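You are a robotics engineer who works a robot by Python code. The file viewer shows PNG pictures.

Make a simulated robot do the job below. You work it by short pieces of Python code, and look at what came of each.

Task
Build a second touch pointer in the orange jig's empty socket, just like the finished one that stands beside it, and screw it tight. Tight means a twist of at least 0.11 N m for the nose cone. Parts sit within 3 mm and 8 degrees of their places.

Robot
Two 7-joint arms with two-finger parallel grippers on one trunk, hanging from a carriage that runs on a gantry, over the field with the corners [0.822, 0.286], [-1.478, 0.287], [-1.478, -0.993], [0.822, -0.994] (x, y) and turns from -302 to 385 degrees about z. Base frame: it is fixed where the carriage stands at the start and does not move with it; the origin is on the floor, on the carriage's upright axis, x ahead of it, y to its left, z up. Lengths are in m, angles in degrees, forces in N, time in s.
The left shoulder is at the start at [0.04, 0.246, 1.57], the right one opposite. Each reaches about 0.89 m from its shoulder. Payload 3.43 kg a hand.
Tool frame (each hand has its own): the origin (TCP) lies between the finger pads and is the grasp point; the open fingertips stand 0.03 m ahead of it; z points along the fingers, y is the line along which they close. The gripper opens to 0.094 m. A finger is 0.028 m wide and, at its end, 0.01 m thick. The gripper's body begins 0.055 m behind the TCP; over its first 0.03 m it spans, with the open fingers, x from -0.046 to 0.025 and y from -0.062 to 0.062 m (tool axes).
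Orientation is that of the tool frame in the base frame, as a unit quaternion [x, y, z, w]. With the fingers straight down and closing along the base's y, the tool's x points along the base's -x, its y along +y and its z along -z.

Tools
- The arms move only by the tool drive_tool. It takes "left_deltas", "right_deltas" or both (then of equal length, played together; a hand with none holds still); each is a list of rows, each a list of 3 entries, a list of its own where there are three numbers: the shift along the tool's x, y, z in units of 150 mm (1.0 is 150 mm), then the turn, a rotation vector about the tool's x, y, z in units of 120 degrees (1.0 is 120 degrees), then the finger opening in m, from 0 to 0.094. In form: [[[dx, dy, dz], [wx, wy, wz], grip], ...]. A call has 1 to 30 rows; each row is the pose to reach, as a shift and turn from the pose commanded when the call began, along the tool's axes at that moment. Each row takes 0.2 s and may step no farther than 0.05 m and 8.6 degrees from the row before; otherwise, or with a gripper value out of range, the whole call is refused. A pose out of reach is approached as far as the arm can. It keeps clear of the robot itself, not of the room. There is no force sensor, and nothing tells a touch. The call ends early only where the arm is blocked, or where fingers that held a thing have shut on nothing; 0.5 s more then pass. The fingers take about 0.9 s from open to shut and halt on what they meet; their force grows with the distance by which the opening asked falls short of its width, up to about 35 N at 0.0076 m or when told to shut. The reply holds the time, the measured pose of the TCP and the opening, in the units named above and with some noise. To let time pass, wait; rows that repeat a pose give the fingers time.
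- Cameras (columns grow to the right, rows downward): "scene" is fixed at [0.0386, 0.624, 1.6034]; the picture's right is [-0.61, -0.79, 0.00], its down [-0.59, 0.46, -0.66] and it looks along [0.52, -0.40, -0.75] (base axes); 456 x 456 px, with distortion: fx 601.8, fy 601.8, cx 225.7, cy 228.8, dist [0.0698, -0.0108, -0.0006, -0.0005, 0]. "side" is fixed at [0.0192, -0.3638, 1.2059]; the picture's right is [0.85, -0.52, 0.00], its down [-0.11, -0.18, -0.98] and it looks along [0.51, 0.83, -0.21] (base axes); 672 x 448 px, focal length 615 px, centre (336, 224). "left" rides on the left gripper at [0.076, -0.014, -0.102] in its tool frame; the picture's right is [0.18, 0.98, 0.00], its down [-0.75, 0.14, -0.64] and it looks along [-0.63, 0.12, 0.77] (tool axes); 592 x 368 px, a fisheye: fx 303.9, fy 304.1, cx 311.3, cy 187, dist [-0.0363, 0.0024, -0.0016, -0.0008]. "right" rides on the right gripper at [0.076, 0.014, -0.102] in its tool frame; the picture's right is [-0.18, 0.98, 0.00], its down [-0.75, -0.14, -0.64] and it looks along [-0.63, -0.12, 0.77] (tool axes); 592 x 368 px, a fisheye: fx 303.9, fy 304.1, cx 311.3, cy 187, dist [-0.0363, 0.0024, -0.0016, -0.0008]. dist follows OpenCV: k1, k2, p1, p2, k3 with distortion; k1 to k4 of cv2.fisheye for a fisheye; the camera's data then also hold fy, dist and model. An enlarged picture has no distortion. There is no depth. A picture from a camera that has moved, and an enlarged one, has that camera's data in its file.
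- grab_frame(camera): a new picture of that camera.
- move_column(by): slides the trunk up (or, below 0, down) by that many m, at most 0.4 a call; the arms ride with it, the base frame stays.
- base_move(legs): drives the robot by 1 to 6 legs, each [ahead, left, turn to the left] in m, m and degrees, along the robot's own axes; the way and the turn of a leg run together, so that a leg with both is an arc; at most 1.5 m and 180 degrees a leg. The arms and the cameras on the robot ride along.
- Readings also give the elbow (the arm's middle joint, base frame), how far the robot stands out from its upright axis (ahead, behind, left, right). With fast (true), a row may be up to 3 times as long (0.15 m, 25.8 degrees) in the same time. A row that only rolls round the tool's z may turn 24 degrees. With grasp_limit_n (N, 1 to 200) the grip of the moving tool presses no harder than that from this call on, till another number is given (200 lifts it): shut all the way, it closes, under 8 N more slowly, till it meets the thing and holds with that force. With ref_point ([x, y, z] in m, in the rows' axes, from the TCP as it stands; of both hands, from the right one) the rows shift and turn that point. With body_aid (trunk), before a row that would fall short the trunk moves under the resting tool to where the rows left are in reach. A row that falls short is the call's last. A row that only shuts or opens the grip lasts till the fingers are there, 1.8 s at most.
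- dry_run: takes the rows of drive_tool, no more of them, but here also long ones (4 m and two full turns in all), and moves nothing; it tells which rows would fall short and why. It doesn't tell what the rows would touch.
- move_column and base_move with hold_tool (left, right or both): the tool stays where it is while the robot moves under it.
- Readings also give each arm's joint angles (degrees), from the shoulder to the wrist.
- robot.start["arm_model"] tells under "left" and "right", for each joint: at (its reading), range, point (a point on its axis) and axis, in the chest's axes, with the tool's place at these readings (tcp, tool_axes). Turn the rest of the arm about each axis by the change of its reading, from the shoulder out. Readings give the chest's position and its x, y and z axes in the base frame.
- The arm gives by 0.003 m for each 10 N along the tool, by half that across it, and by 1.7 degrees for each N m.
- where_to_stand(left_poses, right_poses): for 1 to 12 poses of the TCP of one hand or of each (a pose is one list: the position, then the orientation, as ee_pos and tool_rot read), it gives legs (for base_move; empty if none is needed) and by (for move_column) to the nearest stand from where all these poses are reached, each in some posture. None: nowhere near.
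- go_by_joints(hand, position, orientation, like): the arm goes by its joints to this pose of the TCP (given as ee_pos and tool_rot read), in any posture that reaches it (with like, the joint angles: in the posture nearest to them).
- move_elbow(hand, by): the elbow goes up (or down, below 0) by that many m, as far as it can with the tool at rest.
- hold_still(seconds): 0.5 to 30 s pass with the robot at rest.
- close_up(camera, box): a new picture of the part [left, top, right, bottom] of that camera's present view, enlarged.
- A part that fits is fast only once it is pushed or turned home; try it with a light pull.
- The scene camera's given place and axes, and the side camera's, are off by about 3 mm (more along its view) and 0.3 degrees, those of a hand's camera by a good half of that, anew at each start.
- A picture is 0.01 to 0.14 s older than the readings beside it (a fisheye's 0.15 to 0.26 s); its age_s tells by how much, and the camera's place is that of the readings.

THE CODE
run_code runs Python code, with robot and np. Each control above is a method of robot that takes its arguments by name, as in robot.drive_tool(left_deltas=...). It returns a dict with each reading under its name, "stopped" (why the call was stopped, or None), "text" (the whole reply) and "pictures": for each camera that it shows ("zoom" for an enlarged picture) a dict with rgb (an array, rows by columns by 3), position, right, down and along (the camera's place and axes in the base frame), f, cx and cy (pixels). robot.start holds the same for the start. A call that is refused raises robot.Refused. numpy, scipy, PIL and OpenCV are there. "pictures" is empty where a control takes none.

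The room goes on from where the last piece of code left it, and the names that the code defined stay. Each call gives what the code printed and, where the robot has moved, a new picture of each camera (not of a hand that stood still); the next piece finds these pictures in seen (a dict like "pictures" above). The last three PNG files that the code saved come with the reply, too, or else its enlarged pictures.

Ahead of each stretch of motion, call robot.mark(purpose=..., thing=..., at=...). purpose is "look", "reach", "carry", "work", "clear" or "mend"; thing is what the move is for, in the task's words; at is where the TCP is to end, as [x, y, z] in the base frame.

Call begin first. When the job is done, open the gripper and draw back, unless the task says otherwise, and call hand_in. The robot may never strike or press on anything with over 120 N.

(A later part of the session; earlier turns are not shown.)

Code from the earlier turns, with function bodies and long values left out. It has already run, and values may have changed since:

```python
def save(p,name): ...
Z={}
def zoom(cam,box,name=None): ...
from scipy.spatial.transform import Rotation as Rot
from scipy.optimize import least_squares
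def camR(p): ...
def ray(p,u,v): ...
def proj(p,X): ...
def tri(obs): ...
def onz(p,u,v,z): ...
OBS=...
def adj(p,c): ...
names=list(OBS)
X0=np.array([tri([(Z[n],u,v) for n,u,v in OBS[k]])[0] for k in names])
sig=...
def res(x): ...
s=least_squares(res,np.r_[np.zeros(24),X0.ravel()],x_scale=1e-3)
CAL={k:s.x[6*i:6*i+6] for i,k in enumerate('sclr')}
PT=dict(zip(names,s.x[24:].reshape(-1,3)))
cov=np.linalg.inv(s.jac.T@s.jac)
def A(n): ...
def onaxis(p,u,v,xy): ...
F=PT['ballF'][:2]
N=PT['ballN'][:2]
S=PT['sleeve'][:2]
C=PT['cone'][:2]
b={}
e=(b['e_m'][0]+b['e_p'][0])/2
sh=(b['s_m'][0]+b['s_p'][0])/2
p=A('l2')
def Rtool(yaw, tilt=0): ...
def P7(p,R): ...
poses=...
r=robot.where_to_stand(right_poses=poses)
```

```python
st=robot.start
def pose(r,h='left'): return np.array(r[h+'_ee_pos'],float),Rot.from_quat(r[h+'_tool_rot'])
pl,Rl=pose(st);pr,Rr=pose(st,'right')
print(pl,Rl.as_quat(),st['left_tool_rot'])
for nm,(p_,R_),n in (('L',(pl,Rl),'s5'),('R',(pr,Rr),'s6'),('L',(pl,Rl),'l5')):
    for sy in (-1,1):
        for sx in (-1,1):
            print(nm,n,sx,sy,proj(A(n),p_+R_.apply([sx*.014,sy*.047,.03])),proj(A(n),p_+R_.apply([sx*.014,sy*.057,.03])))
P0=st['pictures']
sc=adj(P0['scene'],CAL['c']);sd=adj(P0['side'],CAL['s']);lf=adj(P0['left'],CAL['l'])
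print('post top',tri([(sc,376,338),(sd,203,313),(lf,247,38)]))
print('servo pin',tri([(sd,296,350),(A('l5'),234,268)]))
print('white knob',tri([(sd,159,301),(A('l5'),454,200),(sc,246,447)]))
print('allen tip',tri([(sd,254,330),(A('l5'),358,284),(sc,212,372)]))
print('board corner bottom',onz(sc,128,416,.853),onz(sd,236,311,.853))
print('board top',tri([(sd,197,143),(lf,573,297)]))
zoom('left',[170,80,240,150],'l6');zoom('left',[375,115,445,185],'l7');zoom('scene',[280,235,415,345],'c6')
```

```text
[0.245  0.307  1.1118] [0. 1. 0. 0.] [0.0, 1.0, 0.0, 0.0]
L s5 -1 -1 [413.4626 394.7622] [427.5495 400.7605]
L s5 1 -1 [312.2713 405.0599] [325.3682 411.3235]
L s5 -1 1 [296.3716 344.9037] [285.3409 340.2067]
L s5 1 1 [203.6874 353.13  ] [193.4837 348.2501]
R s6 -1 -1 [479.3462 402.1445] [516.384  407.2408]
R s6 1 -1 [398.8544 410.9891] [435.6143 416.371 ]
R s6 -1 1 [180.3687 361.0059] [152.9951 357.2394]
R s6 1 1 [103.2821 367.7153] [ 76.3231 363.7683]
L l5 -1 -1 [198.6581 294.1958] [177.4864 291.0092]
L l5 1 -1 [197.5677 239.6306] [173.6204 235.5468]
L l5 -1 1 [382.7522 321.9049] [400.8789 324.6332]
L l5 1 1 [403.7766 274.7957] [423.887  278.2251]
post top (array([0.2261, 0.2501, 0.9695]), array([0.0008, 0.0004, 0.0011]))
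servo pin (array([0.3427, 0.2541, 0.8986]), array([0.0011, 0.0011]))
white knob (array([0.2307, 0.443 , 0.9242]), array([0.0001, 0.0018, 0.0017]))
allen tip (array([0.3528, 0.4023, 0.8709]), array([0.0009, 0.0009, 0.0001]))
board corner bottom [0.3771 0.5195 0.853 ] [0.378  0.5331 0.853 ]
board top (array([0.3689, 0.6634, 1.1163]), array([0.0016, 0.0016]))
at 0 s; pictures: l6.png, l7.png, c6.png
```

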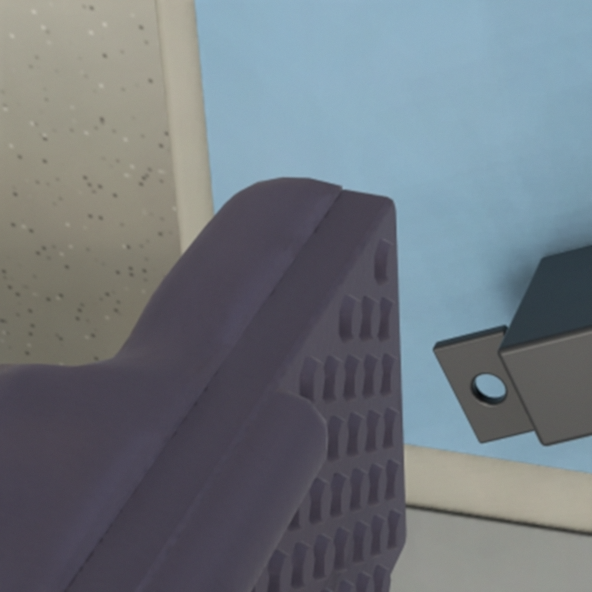

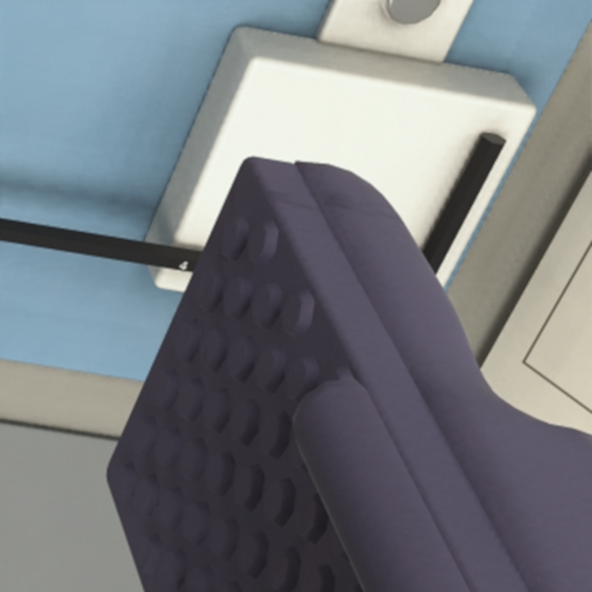

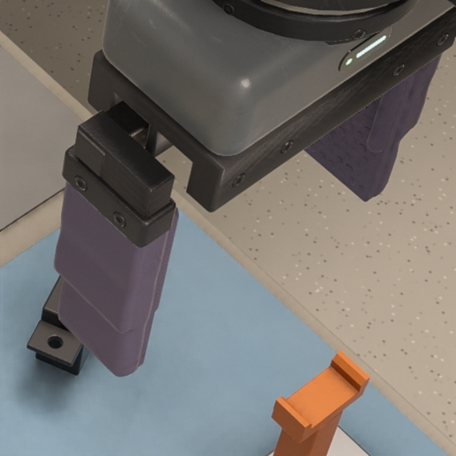

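```python
AM=robot.start['arm_model']
def fk(q,chest,h='left'):
    m=AM[h];R=np.eye(3);t=np.zeros(3);pts=[]
    for i in range(7):
        p=np.array(m['point'][i]);a=np.array(m['axis'][i],float);a/=np.linalg.norm(a)
        pts.append(R@p+t+chest)
        Ri=Rot.from_rotvec(a*np.radians(q[i]-m['at'][i])).as_matrix()
        t=t+R@(p-Ri@p);R=R@Ri
    return R@np.array(m['tcp'])+t+chest,Rot.from_matrix(R@np.array(m['tool_axes']).T),np.array(pts)
def ik(p,R,chest,q0,h='left',w=1e-5):
    rg=np.array(AM[h]['range'])
    def f(q):
        pp,RR,_=fk(q,chest,h);return np.r_[pp-p,(RR*R.inv()).as_rotvec()*.2,w*(q-q0)]
    s=least_squares(f,np.clip(q0,rg[:,0]+1,rg[:,1]-1),bounds=(rg[:,0],rg[:,1]))
    return s.x,np.linalg.norm(s.fun[:6])
q0=np.array(st['left_joint angles'])
for ch in ([.15,0,1.37],[.2,0,1.45],[.25,0,1.5],[.25,0,1.568],[.3,0,1.568],[.25,.1,1.5]):
    print(ch);q=q0
    for P in poses:
        q,e=ik(np.array(P[:3]),Rot.from_quat(P[3:]),np.array(ch),q)
        print('  ',q.round(0),round(e,4),fk(q,np.array(ch))[2][3].round(2))
```

```text
[0.15, 0, 1.37]
   [   2.    5.  -11.   89.    0. -115.   -8.] 0.088 [0.23 0.27 1.03]
   [  -5.    7.   -9.  108.   -0. -115.   -9.] 0.1301 [0.19 0.28 1.03]
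   [-46.   7.  17. 132. -22. -39.  21.] 0.0 [-0.03  0.3   1.11]
   [-47.  13.  21. 141. -30. -45.  35.] 0.0 [-0.03  0.33  1.12]
   [ -4.  58.  -3.  92. -84. -32.  90.] 0.0 [0.21 0.53 1.19]
   [ 40.  67. -61. 123. -84. -24. 139.] 0.0 [0.3  0.55 1.26]
   [ 82.  73. -93. 133. -84.  -9. 150.] 0.0 [0.32 0.56 1.35]
   [  67.   67. -103.  104.  -58.  -16.  124.] 0.0 [0.34 0.55 1.3 ]
[0.2, 0, 1.45]
   [   1.    4.  -12.   79.    0. -115.   -6.] 0.0403 [0.27 0.27 1.11]
   [  -8.    6.  -10.  100.   -0. -115.   -7.] 0.0861 [0.22 0.28 1.11]
   [-51.   6.  12. 120. -13. -24.  13.] 0.0 [-0.    0.29  1.21]
   [-55.   7.  15. 131. -16. -30.  18.] 0.0 [-0.02  0.3   1.23]
   [-15.  41.  13.  87. -77. -46.  68.] 0.0 [0.2  0.47 1.2 ]
   [ -0.  57. -27. 118. -84. -42. 124.] 0.0 [0.27 0.52 1.25]
   [ 31.  72. -54. 132. -84. -26. 143.] 0.0 [0.32 0.56 1.35]
   [ 24.  64. -63.  99. -56. -28. 109.] 0.0 [0.32 0.54 1.3 ]
[0.25, 0, 1.5]
   [  -3.    4.  -12.   75.    0. -115.   -5.] 0.0078 [0.3  0.26 1.16]
   [ -12.    6.  -11.   96.   -0. -115.   -5.] 0.0555 [0.25 0.28 1.16]
   [-54.   7.   9. 112.  -8. -12.  10.] 0.0 [0.04 0.29 1.28]
   [-60.   8.  12. 124. -10. -18.  13.] 0.0 [0.01 0.3  1.31]
   [-23.  35.  18.  85. -65. -47.  53.] 0.0 [0.21 0.45 1.24]
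   [-24.  35.  -0. 114. -84. -58.  99.] 0.0 [0.21 0.44 1.23]
   [ -8.  65. -23. 131. -84. -39. 133.] 0.0 [0.3  0.55 1.34]
   [ -5.  56. -35.  95. -52. -37.  92.] 0.0 [0.3  0.52 1.3 ]
[0.25, 0, 1.568]
   [   5.    2.  -16.   55.    9. -104.  -11.] 0.0 [0.35 0.25 1.23]
   [  -4.    4.  -12.   77.    0. -115.   -5.] 0.0127 [0.3  0.26 1.23]
   [-47.   6.   8.  97.  -8.  -5.   7.] 0.0 [0.07 0.29 1.31]
   [-53.   7.   9. 110.  -9. -12.  10.] 0.0 [0.04 0.29 1.34]
   [-17.  23.  22.  71. -49. -52.  26.] 0.0 [0.23 0.39 1.27]
   [-29.   7.  16. 105. -51. -72.  38.] 0.0 [0.15 0.3  1.26]
   [-21.  45.  -7. 119. -84. -52. 110.] 0.0 [0.23 0.48 1.33]
   [ -9.  42. -25.  81. -45. -41.  70.] 0.0 [0.28 0.46 1.31]
[0.3, 0, 1.568]
   [  -4.    4.  -16.   65.    9. -105.  -10.] 0.0 [0.35 0.26 1.23]
   [ -12.    5.  -13.   85.    0. -115.   -4.] 0.0112 [0.3  0.27 1.23]
   [-53.   8.   5.  97.  -4.   0.   9.] 0.0 [0.09 0.3  1.34]
   [-60.   9.   7. 110.  -5.  -5.  11.] 0.0 [0.07 0.3  1.38]
   [-26.  29.  16.  76. -49. -43.  35.] 0.0 [0.24 0.42 1.29]
   [-38.  17.  10. 109. -49. -64.  49.] 0.0 [0.17 0.35 1.29]
   [-35.  35.   6. 124. -84. -58.  99.] 0.0 [0.21 0.44 1.32]
   [-22.  38. -13.  86. -41. -44.  61.] 0.0 [0.27 0.45 1.31]
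[0.25, 0.1, 1.5]
   [   0.   -3.  -19.   70.    0. -115.    4.] 0.0064 [0.32 0.32 1.16]
   [  -9.   -1.  -20.   91.   -0. -115.    5.] 0.0571 [0.27 0.33 1.16]
   [-52.  13. -15. 113.  17. -15.   6.] 0.0 [0.05 0.41 1.27]
   [-58.  14. -14. 125.  18. -21.   3.] 0.0 [0.03 0.42 1.3 ]
   [-24.  25.  14.  96. -65. -59.  58.] 0.0 [0.19 0.49 1.21]
   [-29.  -4.  11. 118. -65. -88.  54.] 0.0 [0.15 0.33 1.19]
   [ -31.  -23.   17.  135.  -50. -102.   22.] 0.0 [0.15 0.22 1.21]
   [-24.   4.   9. 102. -32. -77.  24.] 0.0 [0.18 0.37 1.18]
at 0 s; pictures: none, as the robot has not moved
```

```python
ch=np.array([.22,0,1.568]);q=q0
for P in poses:
    q,e=ik(np.array(P[:3]),Rot.from_quat(P[3:]),ch,q);print(q.round(0),round(e,4))
g=robot.grab_frame(camera='left');print(g['text'],g.keys(),g['pictures']['left']['position'])
robot.mark(purpose='reach',thing='teal barrel of the touch pointer',at=[0.529,0.227,0.886])
r=robot.base_move(legs=[[0.22,0,0]]);print(r['text'])
LAST=r
```

```text
[  10.    1.  -15.   47.    8. -102.  -12.] 0.0
[   2.    4.  -12.   71.    0. -115.   -5.] 0.0111
[-43.   5.   9.  96.  -9.  -8.   6.] 0.0
[-49.   5.  11. 109. -11. -15.   9.] 0.0
[-12.  19.  26.  69. -46. -58.  17.] 0.0
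[-24.   3.  19. 102. -45. -76.  28.] 0.0
[-19. -18.  35. 119. -46. -94.   7.] 0.0
[-13.   5.  21.  80. -24. -67.   3.] 0.0
taken dict_keys(['stopped', 'text', 'taken', 'pictures']) [0.1672 0.2924 1.2145]
clock: 2.9
left_ee_pos: [0.4654, 0.3054, 1.1119]
left_tool_rot: [0.0, 1.0, 0.0, 0.0]
left_width: 0.0939
left_joint angles: [-31.0, -1.6, 8.1, 132.0, 14.2, -101.4, -21.7]
left_elbow: [0.111, 0.2413, 1.261]
right_ee_pos: [0.6822, 0.0251, 1.1639]
right_tool_rot: [0.001, 1.0, -0.001, 0.0]
right_width: 0.0941
right_joint angles: [22.1, -7.2, -41.3, 86.7, 27.8, -110.2, 14.6]
right_elbow: [0.4053, -0.1807, 1.2659]
trunk travel left (down, up): [-0.722, 0.059]
robot x, y, heading: [0.2162, 0.0017, 0.1]
stands out: [0.51, 0.176, 0.368, 0.31]
chest position: [0.2197, -0.0002, 1.5693]
chest axes: [[1.0, 0.0, 0.0001], [0.0, 1.0, 0.0], [-0.0001, 0.0, 1.0]]
at 3 s; pictures: scene, right, left, side
```

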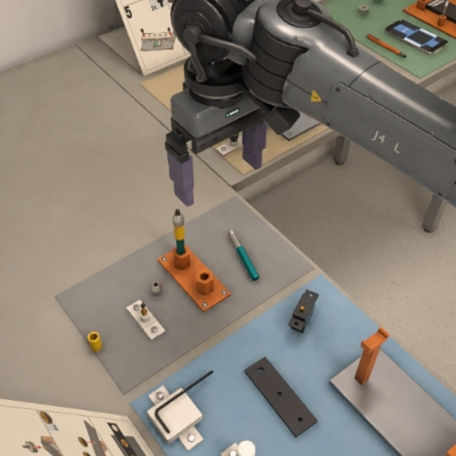

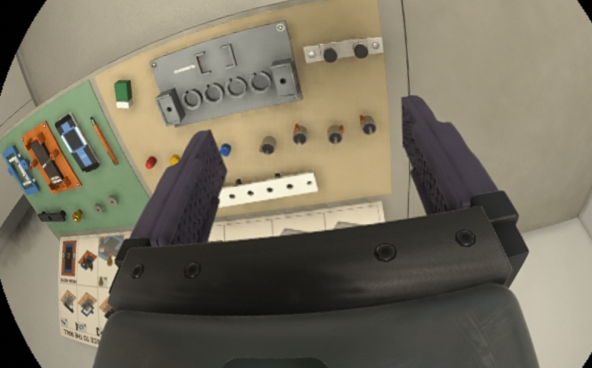

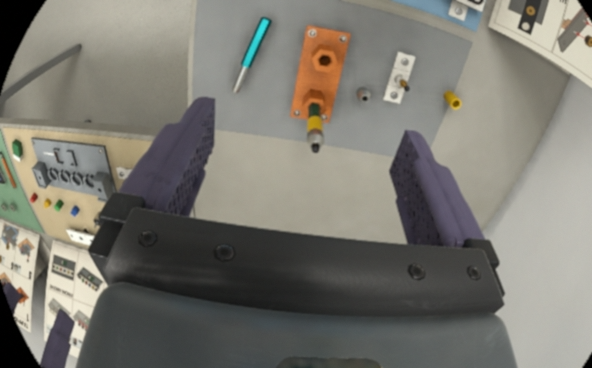

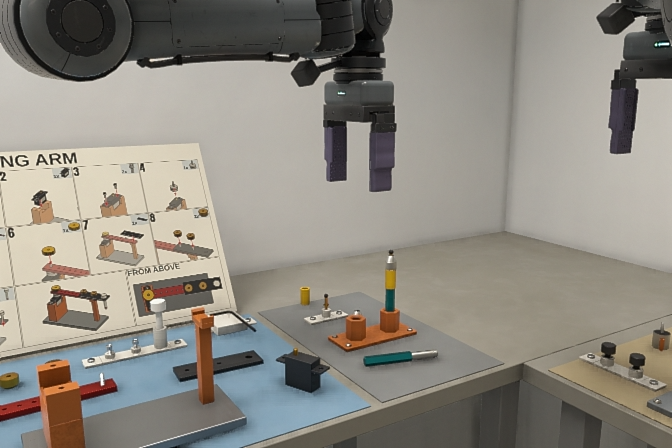

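```python
RD={'start':st,'base':LAST}
zoom('left',[280,20,380,125],'m1');zoom('left',[378,45,468,125],'m2');zoom('left',[215,12,290,98],'m3')
print(Z['m1']['position'],Z['m1']['along'],seen['left']['position'],seen['left']['along'])
for n in ('m1','m2','m3'):
    for k in PT:
        uv=proj(adj(Z[n],CAL['l']),PT[k])
        if 0<uv[0]<592 and 0<uv[1]<592: print(n,k,uv)
```

```text
[0.3876 0.2924 1.2156] [ 0.6303  0.1177 -0.7674] [0.3876 0.2924 1.2156] [ 0.6303  0.1177 -0.7674]
m1 cone [453.7551 446.7972]
m1 h_mm [244.8212 185.1199]
m1 h_mp [308.7701 198.291 ]
m1 h_0p [326.738  263.6873]
m1 h_pp [283.6296 315.492 ]
m1 h_pm [220.8732 303.5112]
m1 h_0m [201.016  238.6884]
m1 j1 [203.1511  88.7972]
m1 j2 [358.7985 121.7562]
m1 j3 [130.1589 527.9673]
m2 ballN [168.4806 343.4953]
m2 w1 [173.3737 191.2806]
m2 w2 [ 97.2074 391.0875]
m2 sleeve [457.4561 405.2799]
at 3 s; pictures: m1.png, m2.png, m3.png
```

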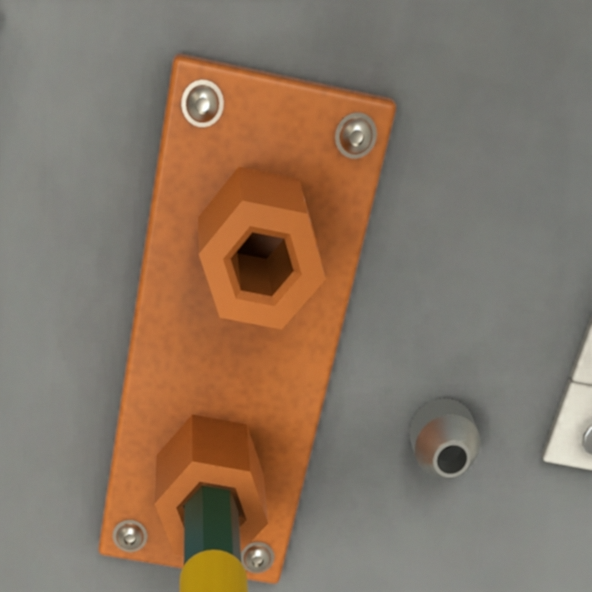

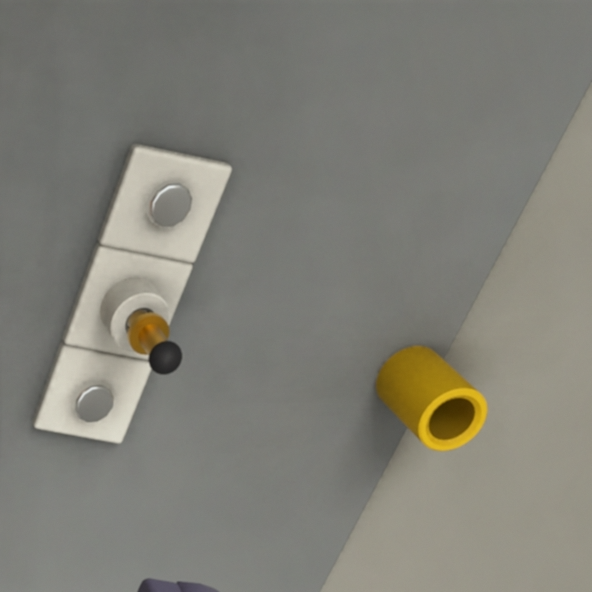

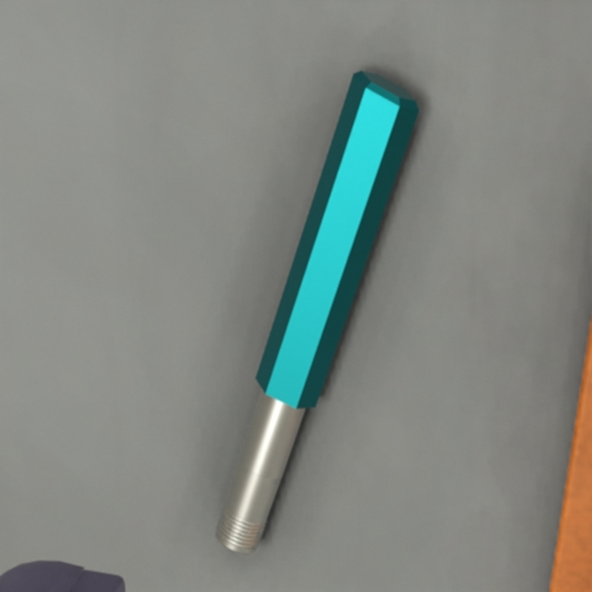

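```python
zoom('side',[305,125,415,198],'s7');zoom('scene',[160,110,272,215],'c7');zoom('left',[285,95,345,158],'m4')
pl,Rl=pose(LAST)
for n in ('s7','c7'):
    for sy in (-1,1):
        for sx in (-1,1):
            print(n,sx,sy,proj(A(n),pl+Rl.apply([sx*.014,sy*.047,.03])))
```

```text
s7 -1 -1 [510.7214 400.2185]
s7 1 -1 [399.7556 411.5303]
s7 -1 1 [266.3027 344.345 ]
s7 1 1 [161.4704 353.6626]
c7 -1 -1 [327.7363 210.3913]
c7 1 -1 [384.4883 259.2974]
c7 -1 1 [ 80.9849 340.2401]
c7 1 1 [135.7233 394.3701]
at 3 s; pictures: s7.png, c7.png, m4.png
```

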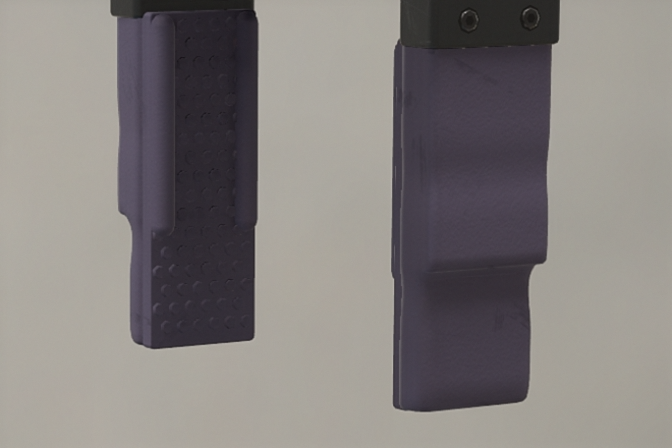

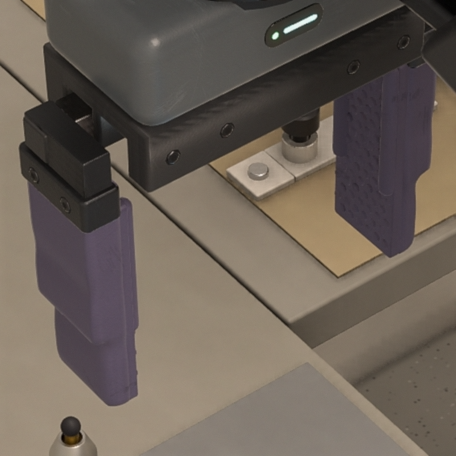

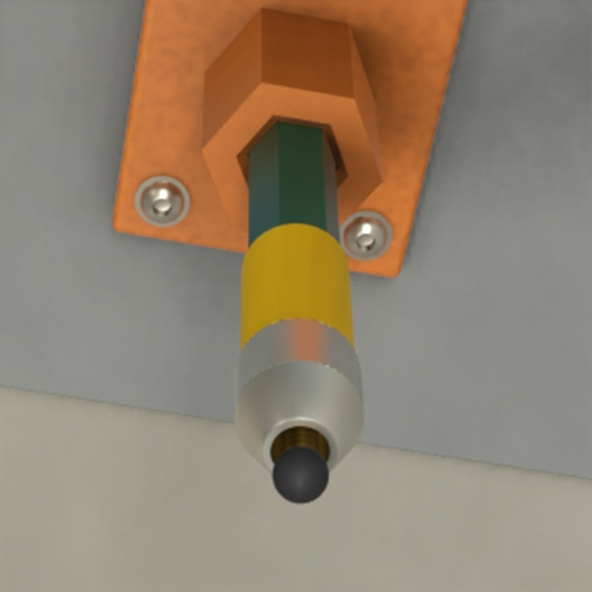

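```python
add={'cone':[('m1',452,458.5)],'h_mm':[('m1',243,200)],'h_mp':[('m1',307,213)],'h_0p':[('m1',325,277)],'h_pp':[('m1',282,329)],'h_pm':[('m1',219,317)],'h_0m':[('m1',199,253)],
'j1':[('m1',202,104)],'j2':[('m1',357,137)],'j3':[('m1',129,539),('m4',161,207)],'ballF':[('m4',300.5,474.5)],'ballN':[('m2',165.5,357.5)],'w1':[('m2',172,206)],'w2':[('m2',95,403)],'sleeve':[('m2',453,419)],
'e_m':[('l4',349,152),('c3',388,316),('s3',84,248),('r5',336,104),('m3',365,88)],
'e_p':[('l4',384,163),('c3',361,321),('s3',72,233),('r5',364,106),('m3',400,105)],
's_m':[('l4',256,363),('c3',297,144),('s3',424,207),('r5',210,403),('m3',266,394)],
's_p':[('l4',288,374),('c3',272,151),('s3',411,194),('r5',236,405),('m3',298,407)]}
for k,v in add.items(): OBS.setdefault(k,[]).extend(v)
for k in b: PT[k]=b[k][0]
CAMOF={'s':'s','c':'c','l':'l','m':'l','r':'r'}   # picture prefix -> camera
# finger corners: (picture, station or None for own hand camera, hand, sx, sy, width, u, v)
FOBS=[('s5','start','left',1,1,.094,199,350),('s5','start','left',-1,1,.094,291,342),('s5','start','left',1,-1,.094,310,404),
('s7','base','left',1,1,.094,151,349),('s7','base','left',-1,1,.094,254,340),('s7','base','left',1,-1,.094,393,408),
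('c7','base','left',-1,-1,.094,335,210),('c7','base','left',1,-1,.094,390,258),('c7','base','left',1,1,.094,137,396),
('s6','start','right',1,1,.094,101,360),('s6','start','right',-1,1,.094,175,354),('s6','start','right',1,-1,.094,403,404),
('l6',None,'left',1,-1,.094,395,198),('l6',None,'left',-1,-1,.094,407,543),('l7',None,'left',1,1,.094,247,156),('l7',None,'left',-1,1,.094,106,475)]
# nominal mount of the left camera
MP=np.array([.0764,-.0143,-.1025])
al=np.array([-.6307,.118,.767]);rt=np.array([.1839,.9829,0]);al/=np.linalg.norm(al);rt-=al*(rt@al);rt/=np.linalg.norm(rt)
MR=np.c_[rt,np.cross(al,rt),al];print(MR.T)
def intool(p):
    q=dict(p);q['position']=MP;q['right'],q['down'],q['along']=MR.T;return q
FG=np.array([.0135,.001,.03]);STN={}
def bundle():
    global CAL,PT,FG,STN,HN
    names=list(OBS);hs=sorted(set(o[0][0] for k in names for o in OBS[k])-set('sc'));fs=sorted(set((o[1],o[2]) for o in FOBS if o[1]))
    n1=24+6*len(hs);n2=n1+3*len(fs)
    def un(x): return {k:x[6*i:6*i+6] for i,k in enumerate('sclr')},{k:x[24+6*i:30+6*i] for i,k in enumerate(hs)},{k:x[n1+3*i:n1+3*i+3] for i,k in enumerate(fs)},x[n2:n2+3],x[n2+3:].reshape(-1,3)
    def res(x):
        C,S,H,G,X=un(x);r=[]
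        for k in 'sclr': r+=list(C[k]/np.array(sig[k]))
        for k in S: r+=list(S[k]/np.r_[[.0006]*3,[np.radians(.06)]*3])
        for k in H: r+=list(H[k]/.0006)
        r+=list((G-[.0135,.001,.03])/[.001,.001,.0003])
        AA={n:adj(Z[n],C[CAMOF[n[0]]]+S.get(n[0],0)) for n in set(o[0] for k in names for o in OBS[k])}
        for k,P in zip(names,X):
            for n,u,v in OBS[k]: r+=list((proj(AA[n],P)-[u,v])/1.2)
        for n,sn,h,sx,sy,w,u,v in FOBS:
            T=np.array([sx*G[0],sy*(w/2+G[1]),G[2]])
            if sn: p_,R_=pose(RD[sn],h);r+=list((proj(adj(Z[n],C[n[0]]),p_+H[sn,h]+R_.apply(T))-[u,v])/1.5)
            else: r+=list((proj(adj(intool(Z[n]),C['l']),T)-[u,v])/2.5)
        for c in 'hj':
            hz=np.array([X[names.index(k)][2] for k in names if k[0]==c]); r+=list((hz-hz.mean())/1e-4)
        return np.array(r)
    x0=np.r_[np.concatenate([CAL[k] for k in 'sclr']),np.zeros(n2-24),FG,np.concatenate([PT[k] for k in names])]
    s=least_squares(res,x0,x_scale=1e-3,loss='soft_l1',f_scale=2,max_nfev=15)
    CAL,STN,HN,FG,X=un(s.x);PT=dict(zip(names,X))
    sd=np.sqrt(np.diag(np.linalg.inv(s.jac.T@s.jac)))
    for i,k in enumerate('sclr'): print(k,CAL[k][:3]*1000,np.degrees(CAL[k][3:]),'+-',sd[6*i:6*i+3]*1000)
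    for k in STN: print('stn',k,STN[k][:3]*1000,np.degrees(STN[k][3:]))
    print(HN,FG)
    for i,k in enumerate(names):
        if k[0]!='h': print(k,PT[k],sd[n2+3+3*i:n2+6+3*i])
    print('socket',np.mean([PT[k] for k in names if k[0]=='h'],0),'rms',np.sqrt(np.mean(s.fun**2)),np.abs(s.fun).max())
    return s
def A(n): return adj(Z[n],CAL[CAMOF.get(n[0],'l')]+STN.get(n[0],0))
s=bundle();print(s.fun[-9-2*len(FOBS):-9].reshape(-1,2))
```

```text
[[ 0.1839  0.9829  0.    ]
 [-0.7539  0.1411 -0.6416]
 [-0.6307  0.118   0.767 ]]
s [ 0.3863  0.9529 -0.6357] [-0.0081 -0.052   0.0284] +- [1.192  1.2103 1.5037]
c [ 0.1123  2.7569 -0.5503] [-0.2946  0.0013 -0.0342] +- [1.9556 1.7798 2.0011]
l [ 1.3933 -0.1703  1.2354] [-0.1078 -0.0125  0.1455] +- [0.3246 0.3709 0.6525]
r [ 0.7846  0.8671 -0.1614] [ 0.0466 -0.0197  0.006 ] +- [0.9701 1.0708 1.1465]
stn l [-0.0959  0.4694  0.1694] [-0.0502 -0.0117  0.0516]
stn m [-0.1312 -0.9089  0.2176] [ 0.0416 -0.0047 -0.0177]
stn r [ 0.0854  0.094  -0.0065] [ 0.0046 -0.002   0.0006]
{('base', 'left'): array([-0.0006,  0.0006, -0.    ]), ('start', 'left'): array([ 0.0001, -0.    ,  0.    ]), ('start', 'right'): array([ 0.0004, -0.0004,  0.0006])} [0.0137 0.0009 0.03  ]
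ballF [0.537  0.3258 0.9771] [0.0006 0.0005 0.0006]
ballN [0.4871 0.4257 0.8904] [0.0007 0.0007 0.0008]
cone [0.5186 0.3852 0.8722] [0.0007 0.0007 0.0008]
j1 [0.4527 0.3077 0.8609] [0.0006 0.0006 0.0008]
j2 [0.4529 0.3439 0.8609] [0.0006 0.0006 0.0008]
j3 [0.561  0.3075 0.8609] [0.0008 0.0006 0.0008]
w1 [0.4631 0.4258 0.8588] [0.0007 0.0007 0.0008]
w2 [0.511  0.4257 0.8589] [0.0007 0.0007 0.0008]
sleeve [0.4917 0.5033 0.8801] [0.0007 0.0009 0.0009]
e_m [0.4432 0.2496 0.8642] [0.0006 0.0006 0.0007]
e_p [0.4451 0.2564 0.864 ] [0.0006 0.0006 0.0007]
s_m [0.5043 0.2322 0.8641] [0.0007 0.0006 0.0008]
s_p [0.5064 0.239  0.8637] [0.0007 0.0006 0.0008]
socket [0.4769 0.3259 0.8881] rms 0.7733657837559295 5.076828076116111
[[ 0.234   0.4225]
 [-0.3611  0.3076]
 [-0.0193 -0.6268]
 [ 0.2547  0.0894]
 [ 0.2985 -0.0804]
 [ 0.52   -0.4422]
 [-0.2494  0.4462]
 [ 0.2501  0.3267]
 [ 0.3084  0.0429]
 [-0.4893  0.5804]
 [ 0.6869  0.1882]
 [-0.6187 -0.1945]
 [-0.1047  0.4683]
 [-0.2503  0.099 ]
 [ 0.285  -0.2177]
 [ 0.2466 -0.2297]]
at 3 s; pictures: none, as the robot has not moved
```

```python
from scipy.interpolate import PchipInterpolator
CMD={'p':np.array([.4648,.306,1.1119]),'R':Rtool(0),'g':.094}
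LOG=[]
def torows(tr):
    Ri=CMD['R'].inv()
    return [[[float(x) for x in Ri.apply(p-CMD['p'])/.15],[float(x) for x in np.degrees((Ri*R).as_rotvec())/120],float(g)] for p,R,g in tr]
def plan(wps,n,ref=np.zeros(3),ts=None):
    # wps: list of (position of ref point, R, grip); smooth path, eased at both ends
    P=[CMD['p']+CMD['R'].apply(ref)]+[np.array(w[0],float) for w in wps]
    V=[np.zeros(3)]+[(CMD['R'].inv()*w[1]).as_rotvec() for w in wps]
    G=[CMD['g']]+[w[2] for w in wps]
    if ts is None:
        d=[max(np.linalg.norm(P[i+1]-P[i])+.1*np.linalg.norm(V[i+1]-V[i]),1e-5) for i in range(len(wps))];ts=np.cumsum(d)/sum(d)
    f=PchipInterpolator(np.r_[0,ts],np.c_[np.array(P),np.array(V),G])
    u=(np.arange(n)+.5)/n;v=np.minimum(1,np.minimum(u,1-u)/.25);sv=np.cumsum(v)/v.sum();tr=[]
    for y in f(np.clip(sv,0,1)):
        R=CMD['R']*Rot.from_rotvec(y[3:6]);tr.append((y[:3]-R.apply(ref),R,min(.094,max(0,y[6]))))
    return tr
def run(tr,quiet=False,**kw):
    global LAST
    r=robot.drive_tool(left_deltas=torows(tr),**kw);LAST=r
    CMD['p'],CMD['R'],CMD['g']=tr[-1]
    p,R=pose(r);LOG.append((dict(CMD),{k:v for k,v in r.items() if k!='pictures'}))
    print('t',r['clock'],'stopped',r['stopped'],'cmd',CMD['p'],'err mm',(p-CMD['p'])*1000,'deg',np.degrees((R*CMD['R'].inv()).as_rotvec()).round(2),'w',r['left_width'],r['left_joint angles'],r['chest position'])
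    if r['stopped']: print(r['text'])
    return r
def boxd(P,lo,hi): return np.linalg.norm(np.maximum(0,np.maximum(np.array(lo)-P,P-np.array(hi))),axis=1).min()
def clear(tr,pts):
    out=[]
    for p,R,g in tr:
        T=R.inv().apply(pts-p)
        out.append(min(boxd(T,[-.015,-g/2-.016,-.055],[.015,g/2+.016,.03]),boxd(T,[-.046,-.064,-.25],[.03,.064,-.055]),boxd(T,[.02,-.04,-.14],[.10,.015,-.085])))
    return np.array(out)
FIN=np.array([[.537,.326,z] for z in np.arange(.86,.982,.005)])
a=np.array([np.cos(np.radians(-15.9)),np.sin(np.radians(-15.9)),0])
shd=(PT['s_m']+PT['s_p'])/2
Gb=shd+.016*a;Gb[2]=.852
CORN=np.array([-.014,0,.03]);Rb=Rtool(-15.9,-45)
tr=plan([(Gb+[-.005,.008,.13],Rtool(-9,-25),.032),(Gb+[0,0,.024],Rb,.032)],14,CORN)
print(clear(tr,FIN),Gb,tr[-1][0])
print(robot.dry_run(left_deltas=torows(tr))['text'])
```

```text
[0.1143 0.1065 0.0932 0.0749 0.0626 0.0572 0.0568 0.0584 0.0606 0.0545 0.0459 0.0465 0.0495 0.0505] [0.5207 0.2312 0.852 ] [0.5316 0.2281 0.9071]
left hand would fall short: row 2, 3, 4, 5, 6, 7, 8, 9, 10, 11, 12, 13, 14 (row 2: the arm would meet the robot's body; short by 0.012 m and 2.0 degrees; another posture of the arm reaches the last pose; with body_aid the robot looks for a place from which the rows are in reach)
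at 3 s; pictures: scene, side
```

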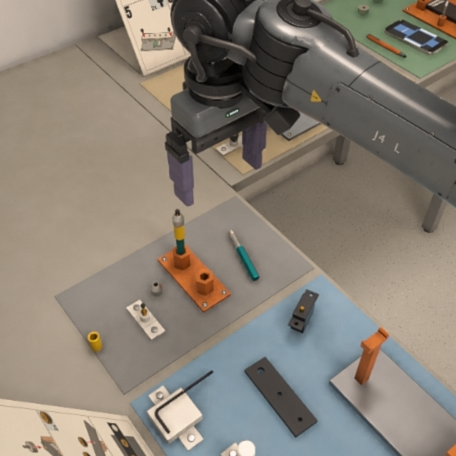

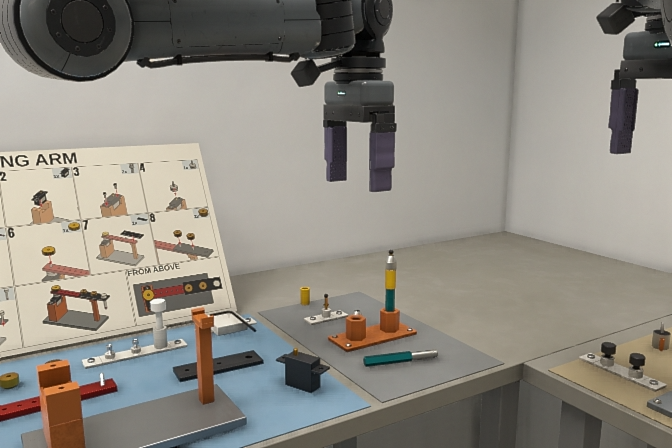

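```python
for tl,h in ((45,.024),(45,.012),(42,.02),(40,.02),(37,.02)):
    Rb=Rtool(-15.9,-tl)
    tr=plan([(Gb+[-.005,.008,.13],Rtool(-9,-10),.032),(Gb+[0,0,h],Rb,.032)],16,CORN)
    q=np.array(LAST['left_joint angles']);js=[]
    for p,R,g in tr:
        q,e=ik(p,R,ch,q);js.append(round(q[5]))
    try: print(tl,h,js,robot.dry_run(left_deltas=torows(tr))['text'])
    except Exception as ex: print(ex)
```

```text
45 0.024 [-101, -100, -99, -99, -98, -99, -99, -99, -100, -102, -104, -106, -107, -107, -106, -106] every row is in reach
45 0.012 [-101, -101, -100, -99, -99, -99, -99, -99, -100, -102, -103, -104, -105, -104, -103, -103] every row is in reach
42 0.02 [-101, -101, -100, -99, -99, -99, -99, -99, -100, -101, -103, -104, -105, -105, -104, -104] every row is in reach
40 0.02 [-101, -101, -100, -99, -99, -99, -99, -99, -100, -101, -102, -103, -104, -104, -104, -104] every row is in reach
37 0.02 [-101, -101, -100, -99, -99, -99, -99, -99, -100, -100, -101, -102, -103, -103, -102, -102] every row is in reach
at 3 s; pictures: scene, side
```

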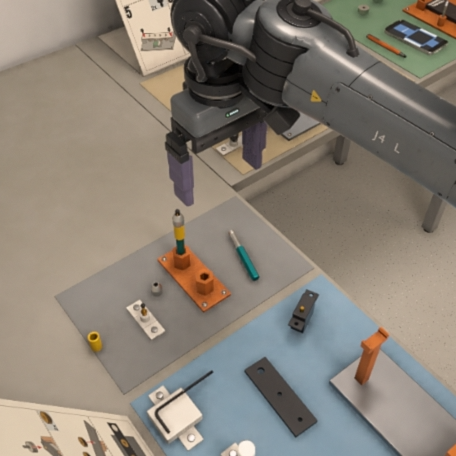

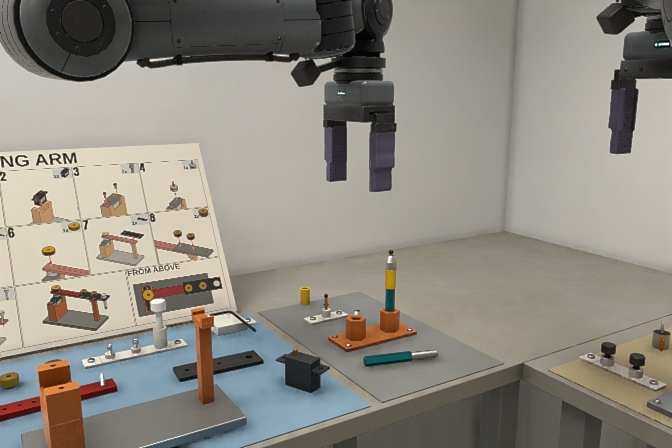

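```python
Rb=Rtool(-15.9,-42)
tr=plan([(Gb+[-.005,.008,.13],Rtool(-9,-10),.03),(Gb+[0,0,.02],Rb,.03)],16,CORN)
print(clear(tr,FIN))
robot.mark(purpose='reach',thing='teal barrel of the touch pointer',at=[float(x) for x in tr[-1][0]-[0,0,.019]])
run(tr)
zoom('side',[365,310,475,383],'s8');zoom('scene',[200,180,290,285],'c8');zoom('left',[240,50,380,200],'n1')
print(Z['n1']['position'],Z['n1']['along'],CMD['p']+CMD['R'].apply(MP),CMD['R'].apply(MR[:,2]))
def pf(n,w=None):
    w=w or LAST['left_width']
    for sy in (-1,1):
        for sx in (-1,1):
            print(n,'sx,sy',sx,sy,proj(A(n),CMD['p']+CMD['R'].apply([sx*FG[0],sy*(w/2+FG[1]),.03])))
for n in ('s8','c8','n1'): pf(n)
for k in ('e_m','e_p','s_m','s_p'): print(k,proj(A('n1'),PT[k]))
```

```text
[0.1143 0.1066 0.0937 0.076  0.062  0.0569 0.0574 0.0589 0.0607 0.0565 0.0464 0.0395 0.0382 0.0425 0.0457 0.0468]
t 7.4 stopped None cmd [0.53   0.2286 0.9037] err mm [0.0582 0.0355 0.5378] deg [ 0.09 -0.02  0.11] w 0.0313 [11.7, 0.7, -5.9, 49.6, -23.7, -103.8, 14.3] [0.2208, 0.0015, 1.5702]
[0.5363 0.2122 1.0314] [-0.0115  0.1273 -0.9917] [0.5375 0.2116 1.031 ] [-0.0105  0.1257 -0.992 ]
s8 sx,sy -1 -1 [378.8882 243.1948]
s8 sx,sy 1 -1 [292.7102 173.1   ]
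s8 sx,sy -1 1 [318.2085 184.4907]
s8 sx,sy 1 1 [234.5787 116.3635]
c8 sx,sy -1 -1 [230.9772 228.3471]
c8 sx,sy 1 -1 [254.5087 234.9031]
c8 sx,sy -1 1 [147.7204 253.6274]
c8 sx,sy 1 1 [169.0965 260.9566]
n1 sx,sy -1 -1 [156.3614 433.4348]
n1 sx,sy 1 -1 [177.558  258.3001]
n1 sx,sy -1 1 [379.4697 467.0876]
n1 sx,sy 1 1 [426.9826 300.811 ]
e_m [310.8465 -48.5728]
e_p [354.975 -38.826]
s_m [255.3849 351.0094]
s_p [300.5839 359.8791]
at 7 s; pictures: scene, left, side, s8.png, c8.png, n1.png
```

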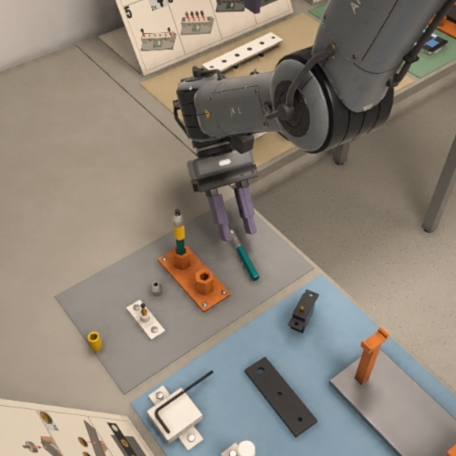

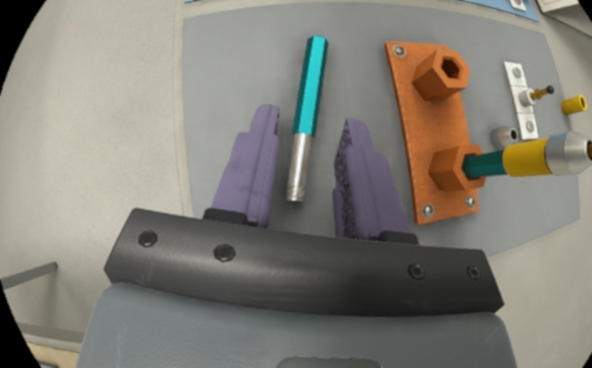

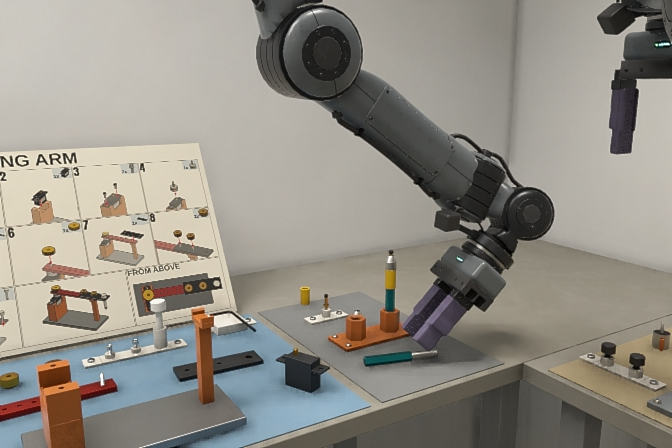

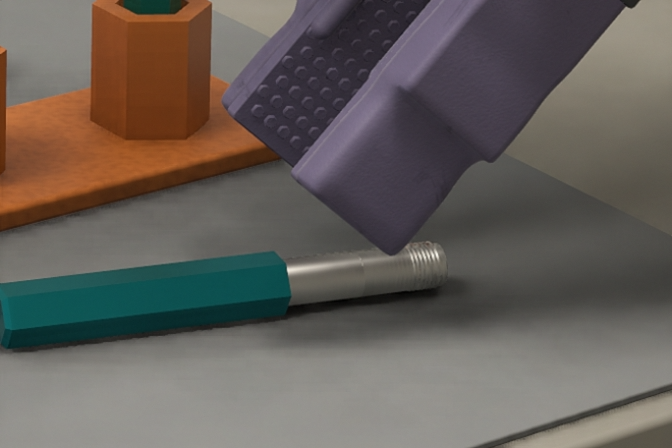

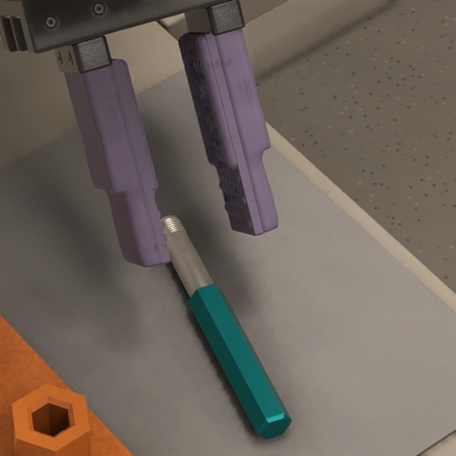

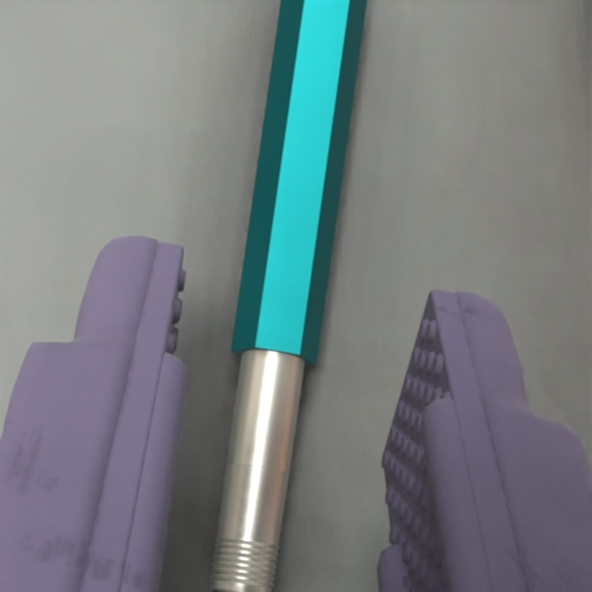

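```python
def HC(n,p=None,R=None):
    # hand picture with camera placed by the commanded pose
    p=CMD['p'] if p is None else p;R=CMD['R'] if R is None else R
    q=adj(intool(Z[n] if isinstance(n,str) else n),CAL['l'])
    q['position']=p+R.apply(q['position'])
    for k in ('right','down','along'): q[k]=R.apply(q[k])
    return q
def HT(n): return HC(n,np.zeros(3),Rot.identity())
h=HC('n1')
for k in ('s_m','s_p'): print(k,proj(h,PT[k]))
print(onz(h,256,348,.864)-PT['s_m'],onz(h,301,356,.864)-PT['s_p'])
m1=(onz(h,256,348,.864)+onz(h,301,356,.864))/2;m0=(onz(h,303.5,1,.864)+onz(h,350,9,.864))/2
print(np.degrees(np.arctan2(*(m1-m0)[1::-1])),CMD['R'].inv().apply(m1-CMD['p']))
w=LAST['left_width']
for sy in (-1,1):
    for sx in (-1,1): print(sx,sy,proj(HT('n1'),[sx*FG[0],sy*(w/2+FG[1]),.03]))
print(onz(h,231,440,.858),onz(h,293,450,.858),np.linalg.norm(onz(h,231,440,.858)-onz(h,293,450,.858)))
zoom('left',[255,125,345,215],'n2');zoom('left',[375,30,485,130],'n3')
for k in PT:
    uv=proj(HC('n3'),PT[k])
    if 0<uv[0]<592 and 0<uv[1]<592: print(k,uv)
POSE={'n':dict(CMD)}
```

```text
s_m [260.205  340.9187]
s_p [305.4831 349.8609]
[ 0.001  -0.0008 -0.0001] [ 0.0009 -0.0009  0.0003]
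-15.989858738809497 [-0.0083 -0.0005  0.0459]
-1 -1 [161.1889 423.0126]
1 -1 [182.7908 246.2483]
-1 1 [384.7199 456.9189]
1 1 [432.8144 289.0685]
[0.5181 0.2261 0.858 ] [0.521  0.2356 0.858 ] 0.00997689327906494
h_mm [309.5612 176.9768]
h_mp [403.5465 170.0817]
h_0p [462.3991 253.1946]
h_pp [430.3395 347.7289]
h_pm [333.5649 357.8524]
h_0m [273.1886 270.263 ]
j1 [132.1438 205.7181]
j2 [338.4276 190.3927]
at 7 s; pictures: n2.png, n3.png
```

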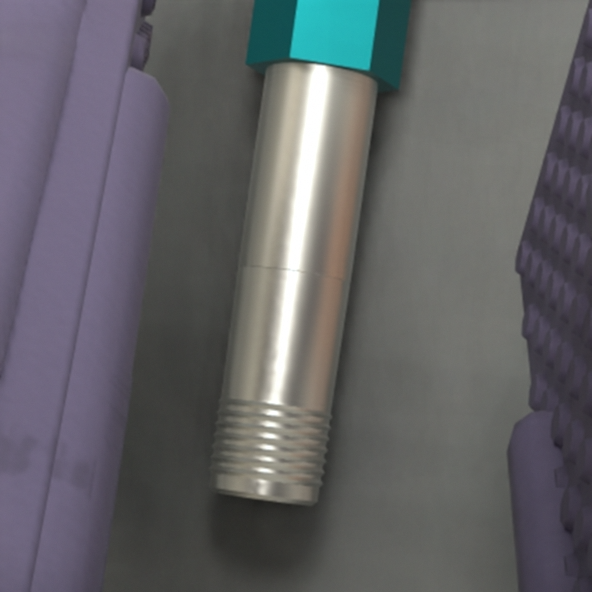

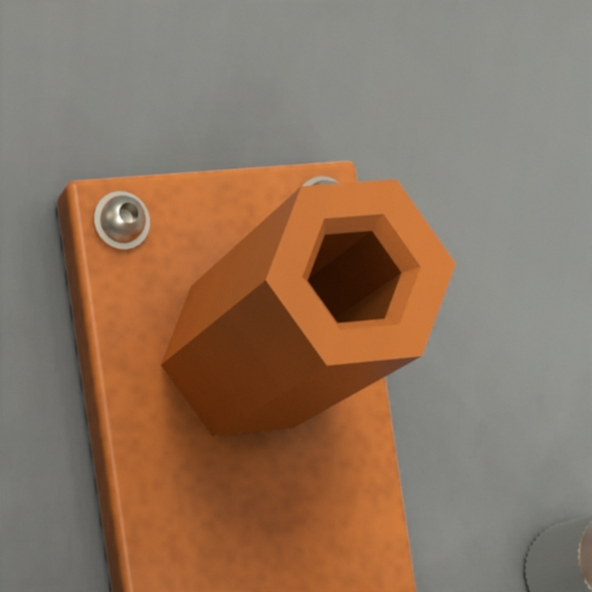

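```python
def pnp(obs,sr=.1):
    def f(x):
        p=CMD['p']+x[:3];R=Rot.from_rotvec(x[3:])*CMD['R']
        return np.r_[np.concatenate([proj(HC(n,p,R),PT[k])-[u,v] for n,k,u,v in obs]),x[3:]/np.radians(sr)]
    s=least_squares(f,np.zeros(6),x_scale=1e-3);print('offset mm',s.x[:3]*1000,'deg',np.degrees(s.x[3:]),'res',s.fun.round(1));return s.x
on=[('n1','s_m',256,348),('n1','s_p',301,356),('n3','h_mm',303,185),('n3','h_mp',397,179),('n3','h_0p',456,263),('n3','h_pp',422,356),('n3','h_pm',327,366),('n3','h_0m',266,279),('n3','j1',128,213)]
x=pnp(on)
```

```text
offset mm [-0.7974  0.7438  0.6926] deg [-0.0138 -0.0283  0.0371] res [-0.1 -0.6  0.1  0.3 -0.   0.9 -0.2  0.  -0.6 -1.1  1.3  0.1 -0.3  0.2  0.6 -0.  -0.9  0.2 -0.1 -0.3  0.4]
at 7 s; pictures: none, as the robot has not moved
```

```python
tgt=CMD['p']+[0,0,-.0196]+CMD['R'].apply([0,-.0005,0])
tr=plan([(tgt,CMD['R'],.022)],5)
tr+=[(tgt,CMD['R'],0.0)]
run(tr)
zoom('side',[355,320,465,393],'s9');zoom('left',[250,15,380,190],'o1')
```

```text
t 9.3 stopped None cmd [0.5299 0.2281 0.8841] err mm [-0.7048  0.9163 -0.3622] deg [ 0.14  0.12 -0.15] w 0.0091 [15.2, 1.1, -8.4, 41.2, -21.9, -98.4, 13.7] [0.2208, 0.0015, 1.5702]
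at 9 s; pictures: scene, left, side, s9.png, o1.png
```

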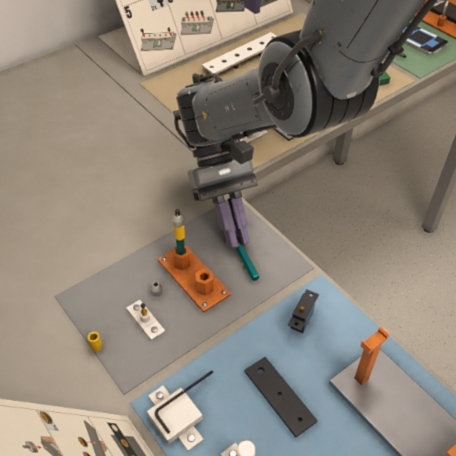

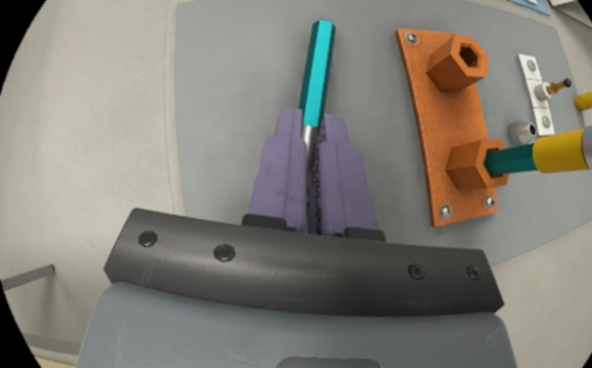

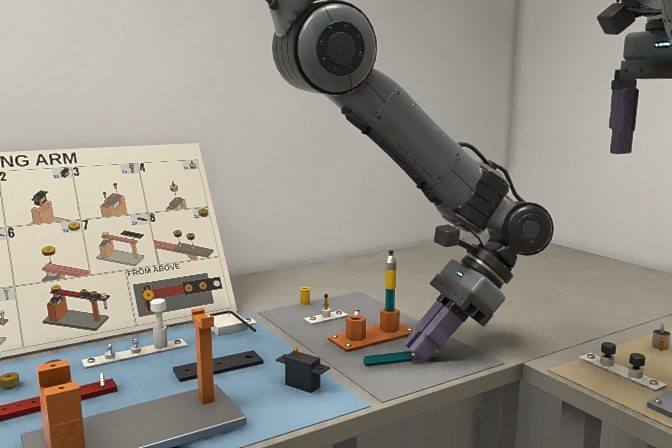

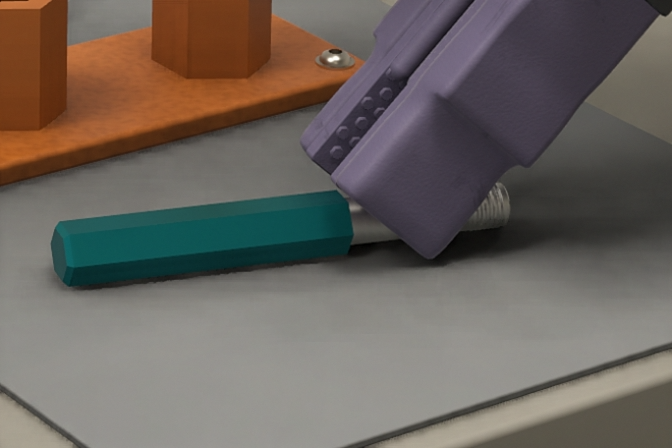

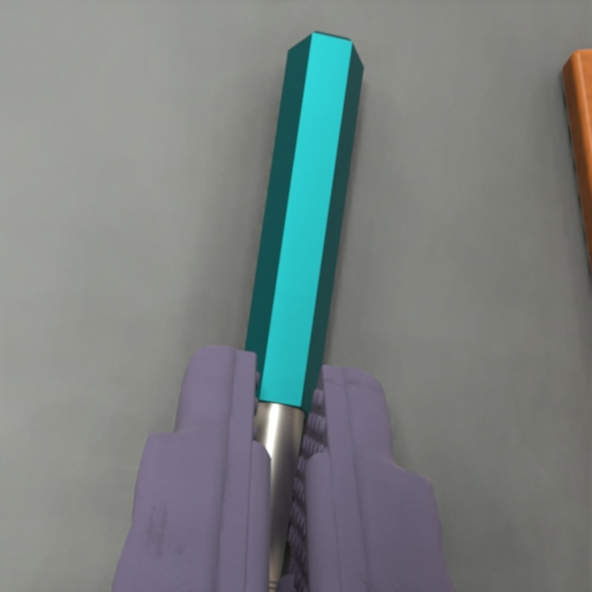

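```python
POSE['o']=dict(CMD)
Ri=CMD['R'].inv()
hz=.864-.0007
h=HC('o1')
s1=(onz(h,259,401,hz)+onz(h,302,406,hz))/2;e1=(onz(h,313,33,hz)+onz(h,352,41,hz))/2
ax=(s1-e1)/np.linalg.norm(s1-e1);print(s1,e1,np.linalg.norm(s1-e1),np.degrees(np.arctan2(ax[1],ax[0])))
BAX=Ri.apply(ax);BSH=Ri.apply(s1-[0,0,.006]-CMD['p']);BBOT=Ri.apply(e1-.001*ax-[0,0,.006]-CMD['p']);BG=BSH+.016*BAX
print(BAX,BSH,BBOT,BG)
SOC=np.mean([PT[k] for k in PT if k[0]=='h'],0)
Rins=Rtool(0,48);print(Rins.apply(BAX))
g0=CMD['p']+CMD['R'].apply(BG);Lg=np.linalg.norm(BG-BBOT)
tr=plan([(g0+[0,0,.035],Rtool(-15,-32),0),([.50,.25,.965],Rtool(-9,5),0),([.479,.312,.99],Rtool(-1,43),0),(SOC+[0,0,Lg+.007],Rins,0)],22,BG)
print(clear(tr,FIN));print(np.array([p+R.apply(BBOT) for p,R,g in tr]))
d=robot.dry_run(left_deltas=torows(tr))['text'];print(d)
if d.startswith('every'):
    robot.mark(purpose='carry',thing="teal barrel into the orange jig's empty socket",at=[float(x) for x in tr[-1][0]-[0,0,.037]])
    run(tr)
    zoom('side',[310,255,410,335],'sa');zoom('scene',[165,215,245,300],'ca');zoom('left',[250,0,380,190],'p1')
```

```text
[0.5061 0.2351 0.8633] [0.4445 0.253  0.8633] 0.06413658391698339 -16.18120827474739
[-0.7431 -0.0049 -0.6691] [0.0005 0.0002 0.0365] [0.0489 0.0005 0.0801] [-0.0114  0.0001  0.0258]
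[-0.     -0.0049  1.    ]
[0.0467 0.0455 0.0434 0.0406 0.0372 0.0364 0.0394 0.0437 0.0495 0.0568 0.0647 0.0673 0.063  0.058  0.0535 0.051  0.0511 0.0527 0.0537 0.054  0.0545 0.0545]
[[0.4436 0.2532 0.8582]
 [0.4436 0.2531 0.861 ]
 [0.4436 0.2529 0.8654]
 [0.4438 0.2525 0.8711]
 [0.4443 0.2518 0.8774]
 [0.4448 0.2512 0.8837]
 [0.4443 0.2513 0.8896]
 [0.4436 0.252  0.8949]
 [0.443  0.2533 0.8995]
 [0.443  0.2551 0.9029]
 [0.444  0.2573 0.9051]
 [0.4462 0.2601 0.9057]
 [0.4494 0.2651 0.9061]
 [0.4533 0.2725 0.9067]
 [0.4579 0.2816 0.9075]
 [0.4627 0.2919 0.9085]
 [0.4676 0.3025 0.9092]
 [0.4713 0.311  0.9092]
 [0.4739 0.3175 0.9062]
 [0.4756 0.3223 0.9002]
 [0.4766 0.3253 0.8963]
 [0.4769 0.3262 0.8951]]
every row is in reach
t 14.1 stopped None cmd [0.4501 0.3257 0.985 ] err mm [ 1.0688  0.795  -0.7441] deg [ 0.15 -0.05 -0.06] w 0.009 [-50.8, 15.2, 1.5, 106.9, 0.9, -8.6, 15.0] [0.2208, 0.0015, 1.5702]
at 14 s; pictures: scene, left, side, sa.png, ca.png, p1.png
```

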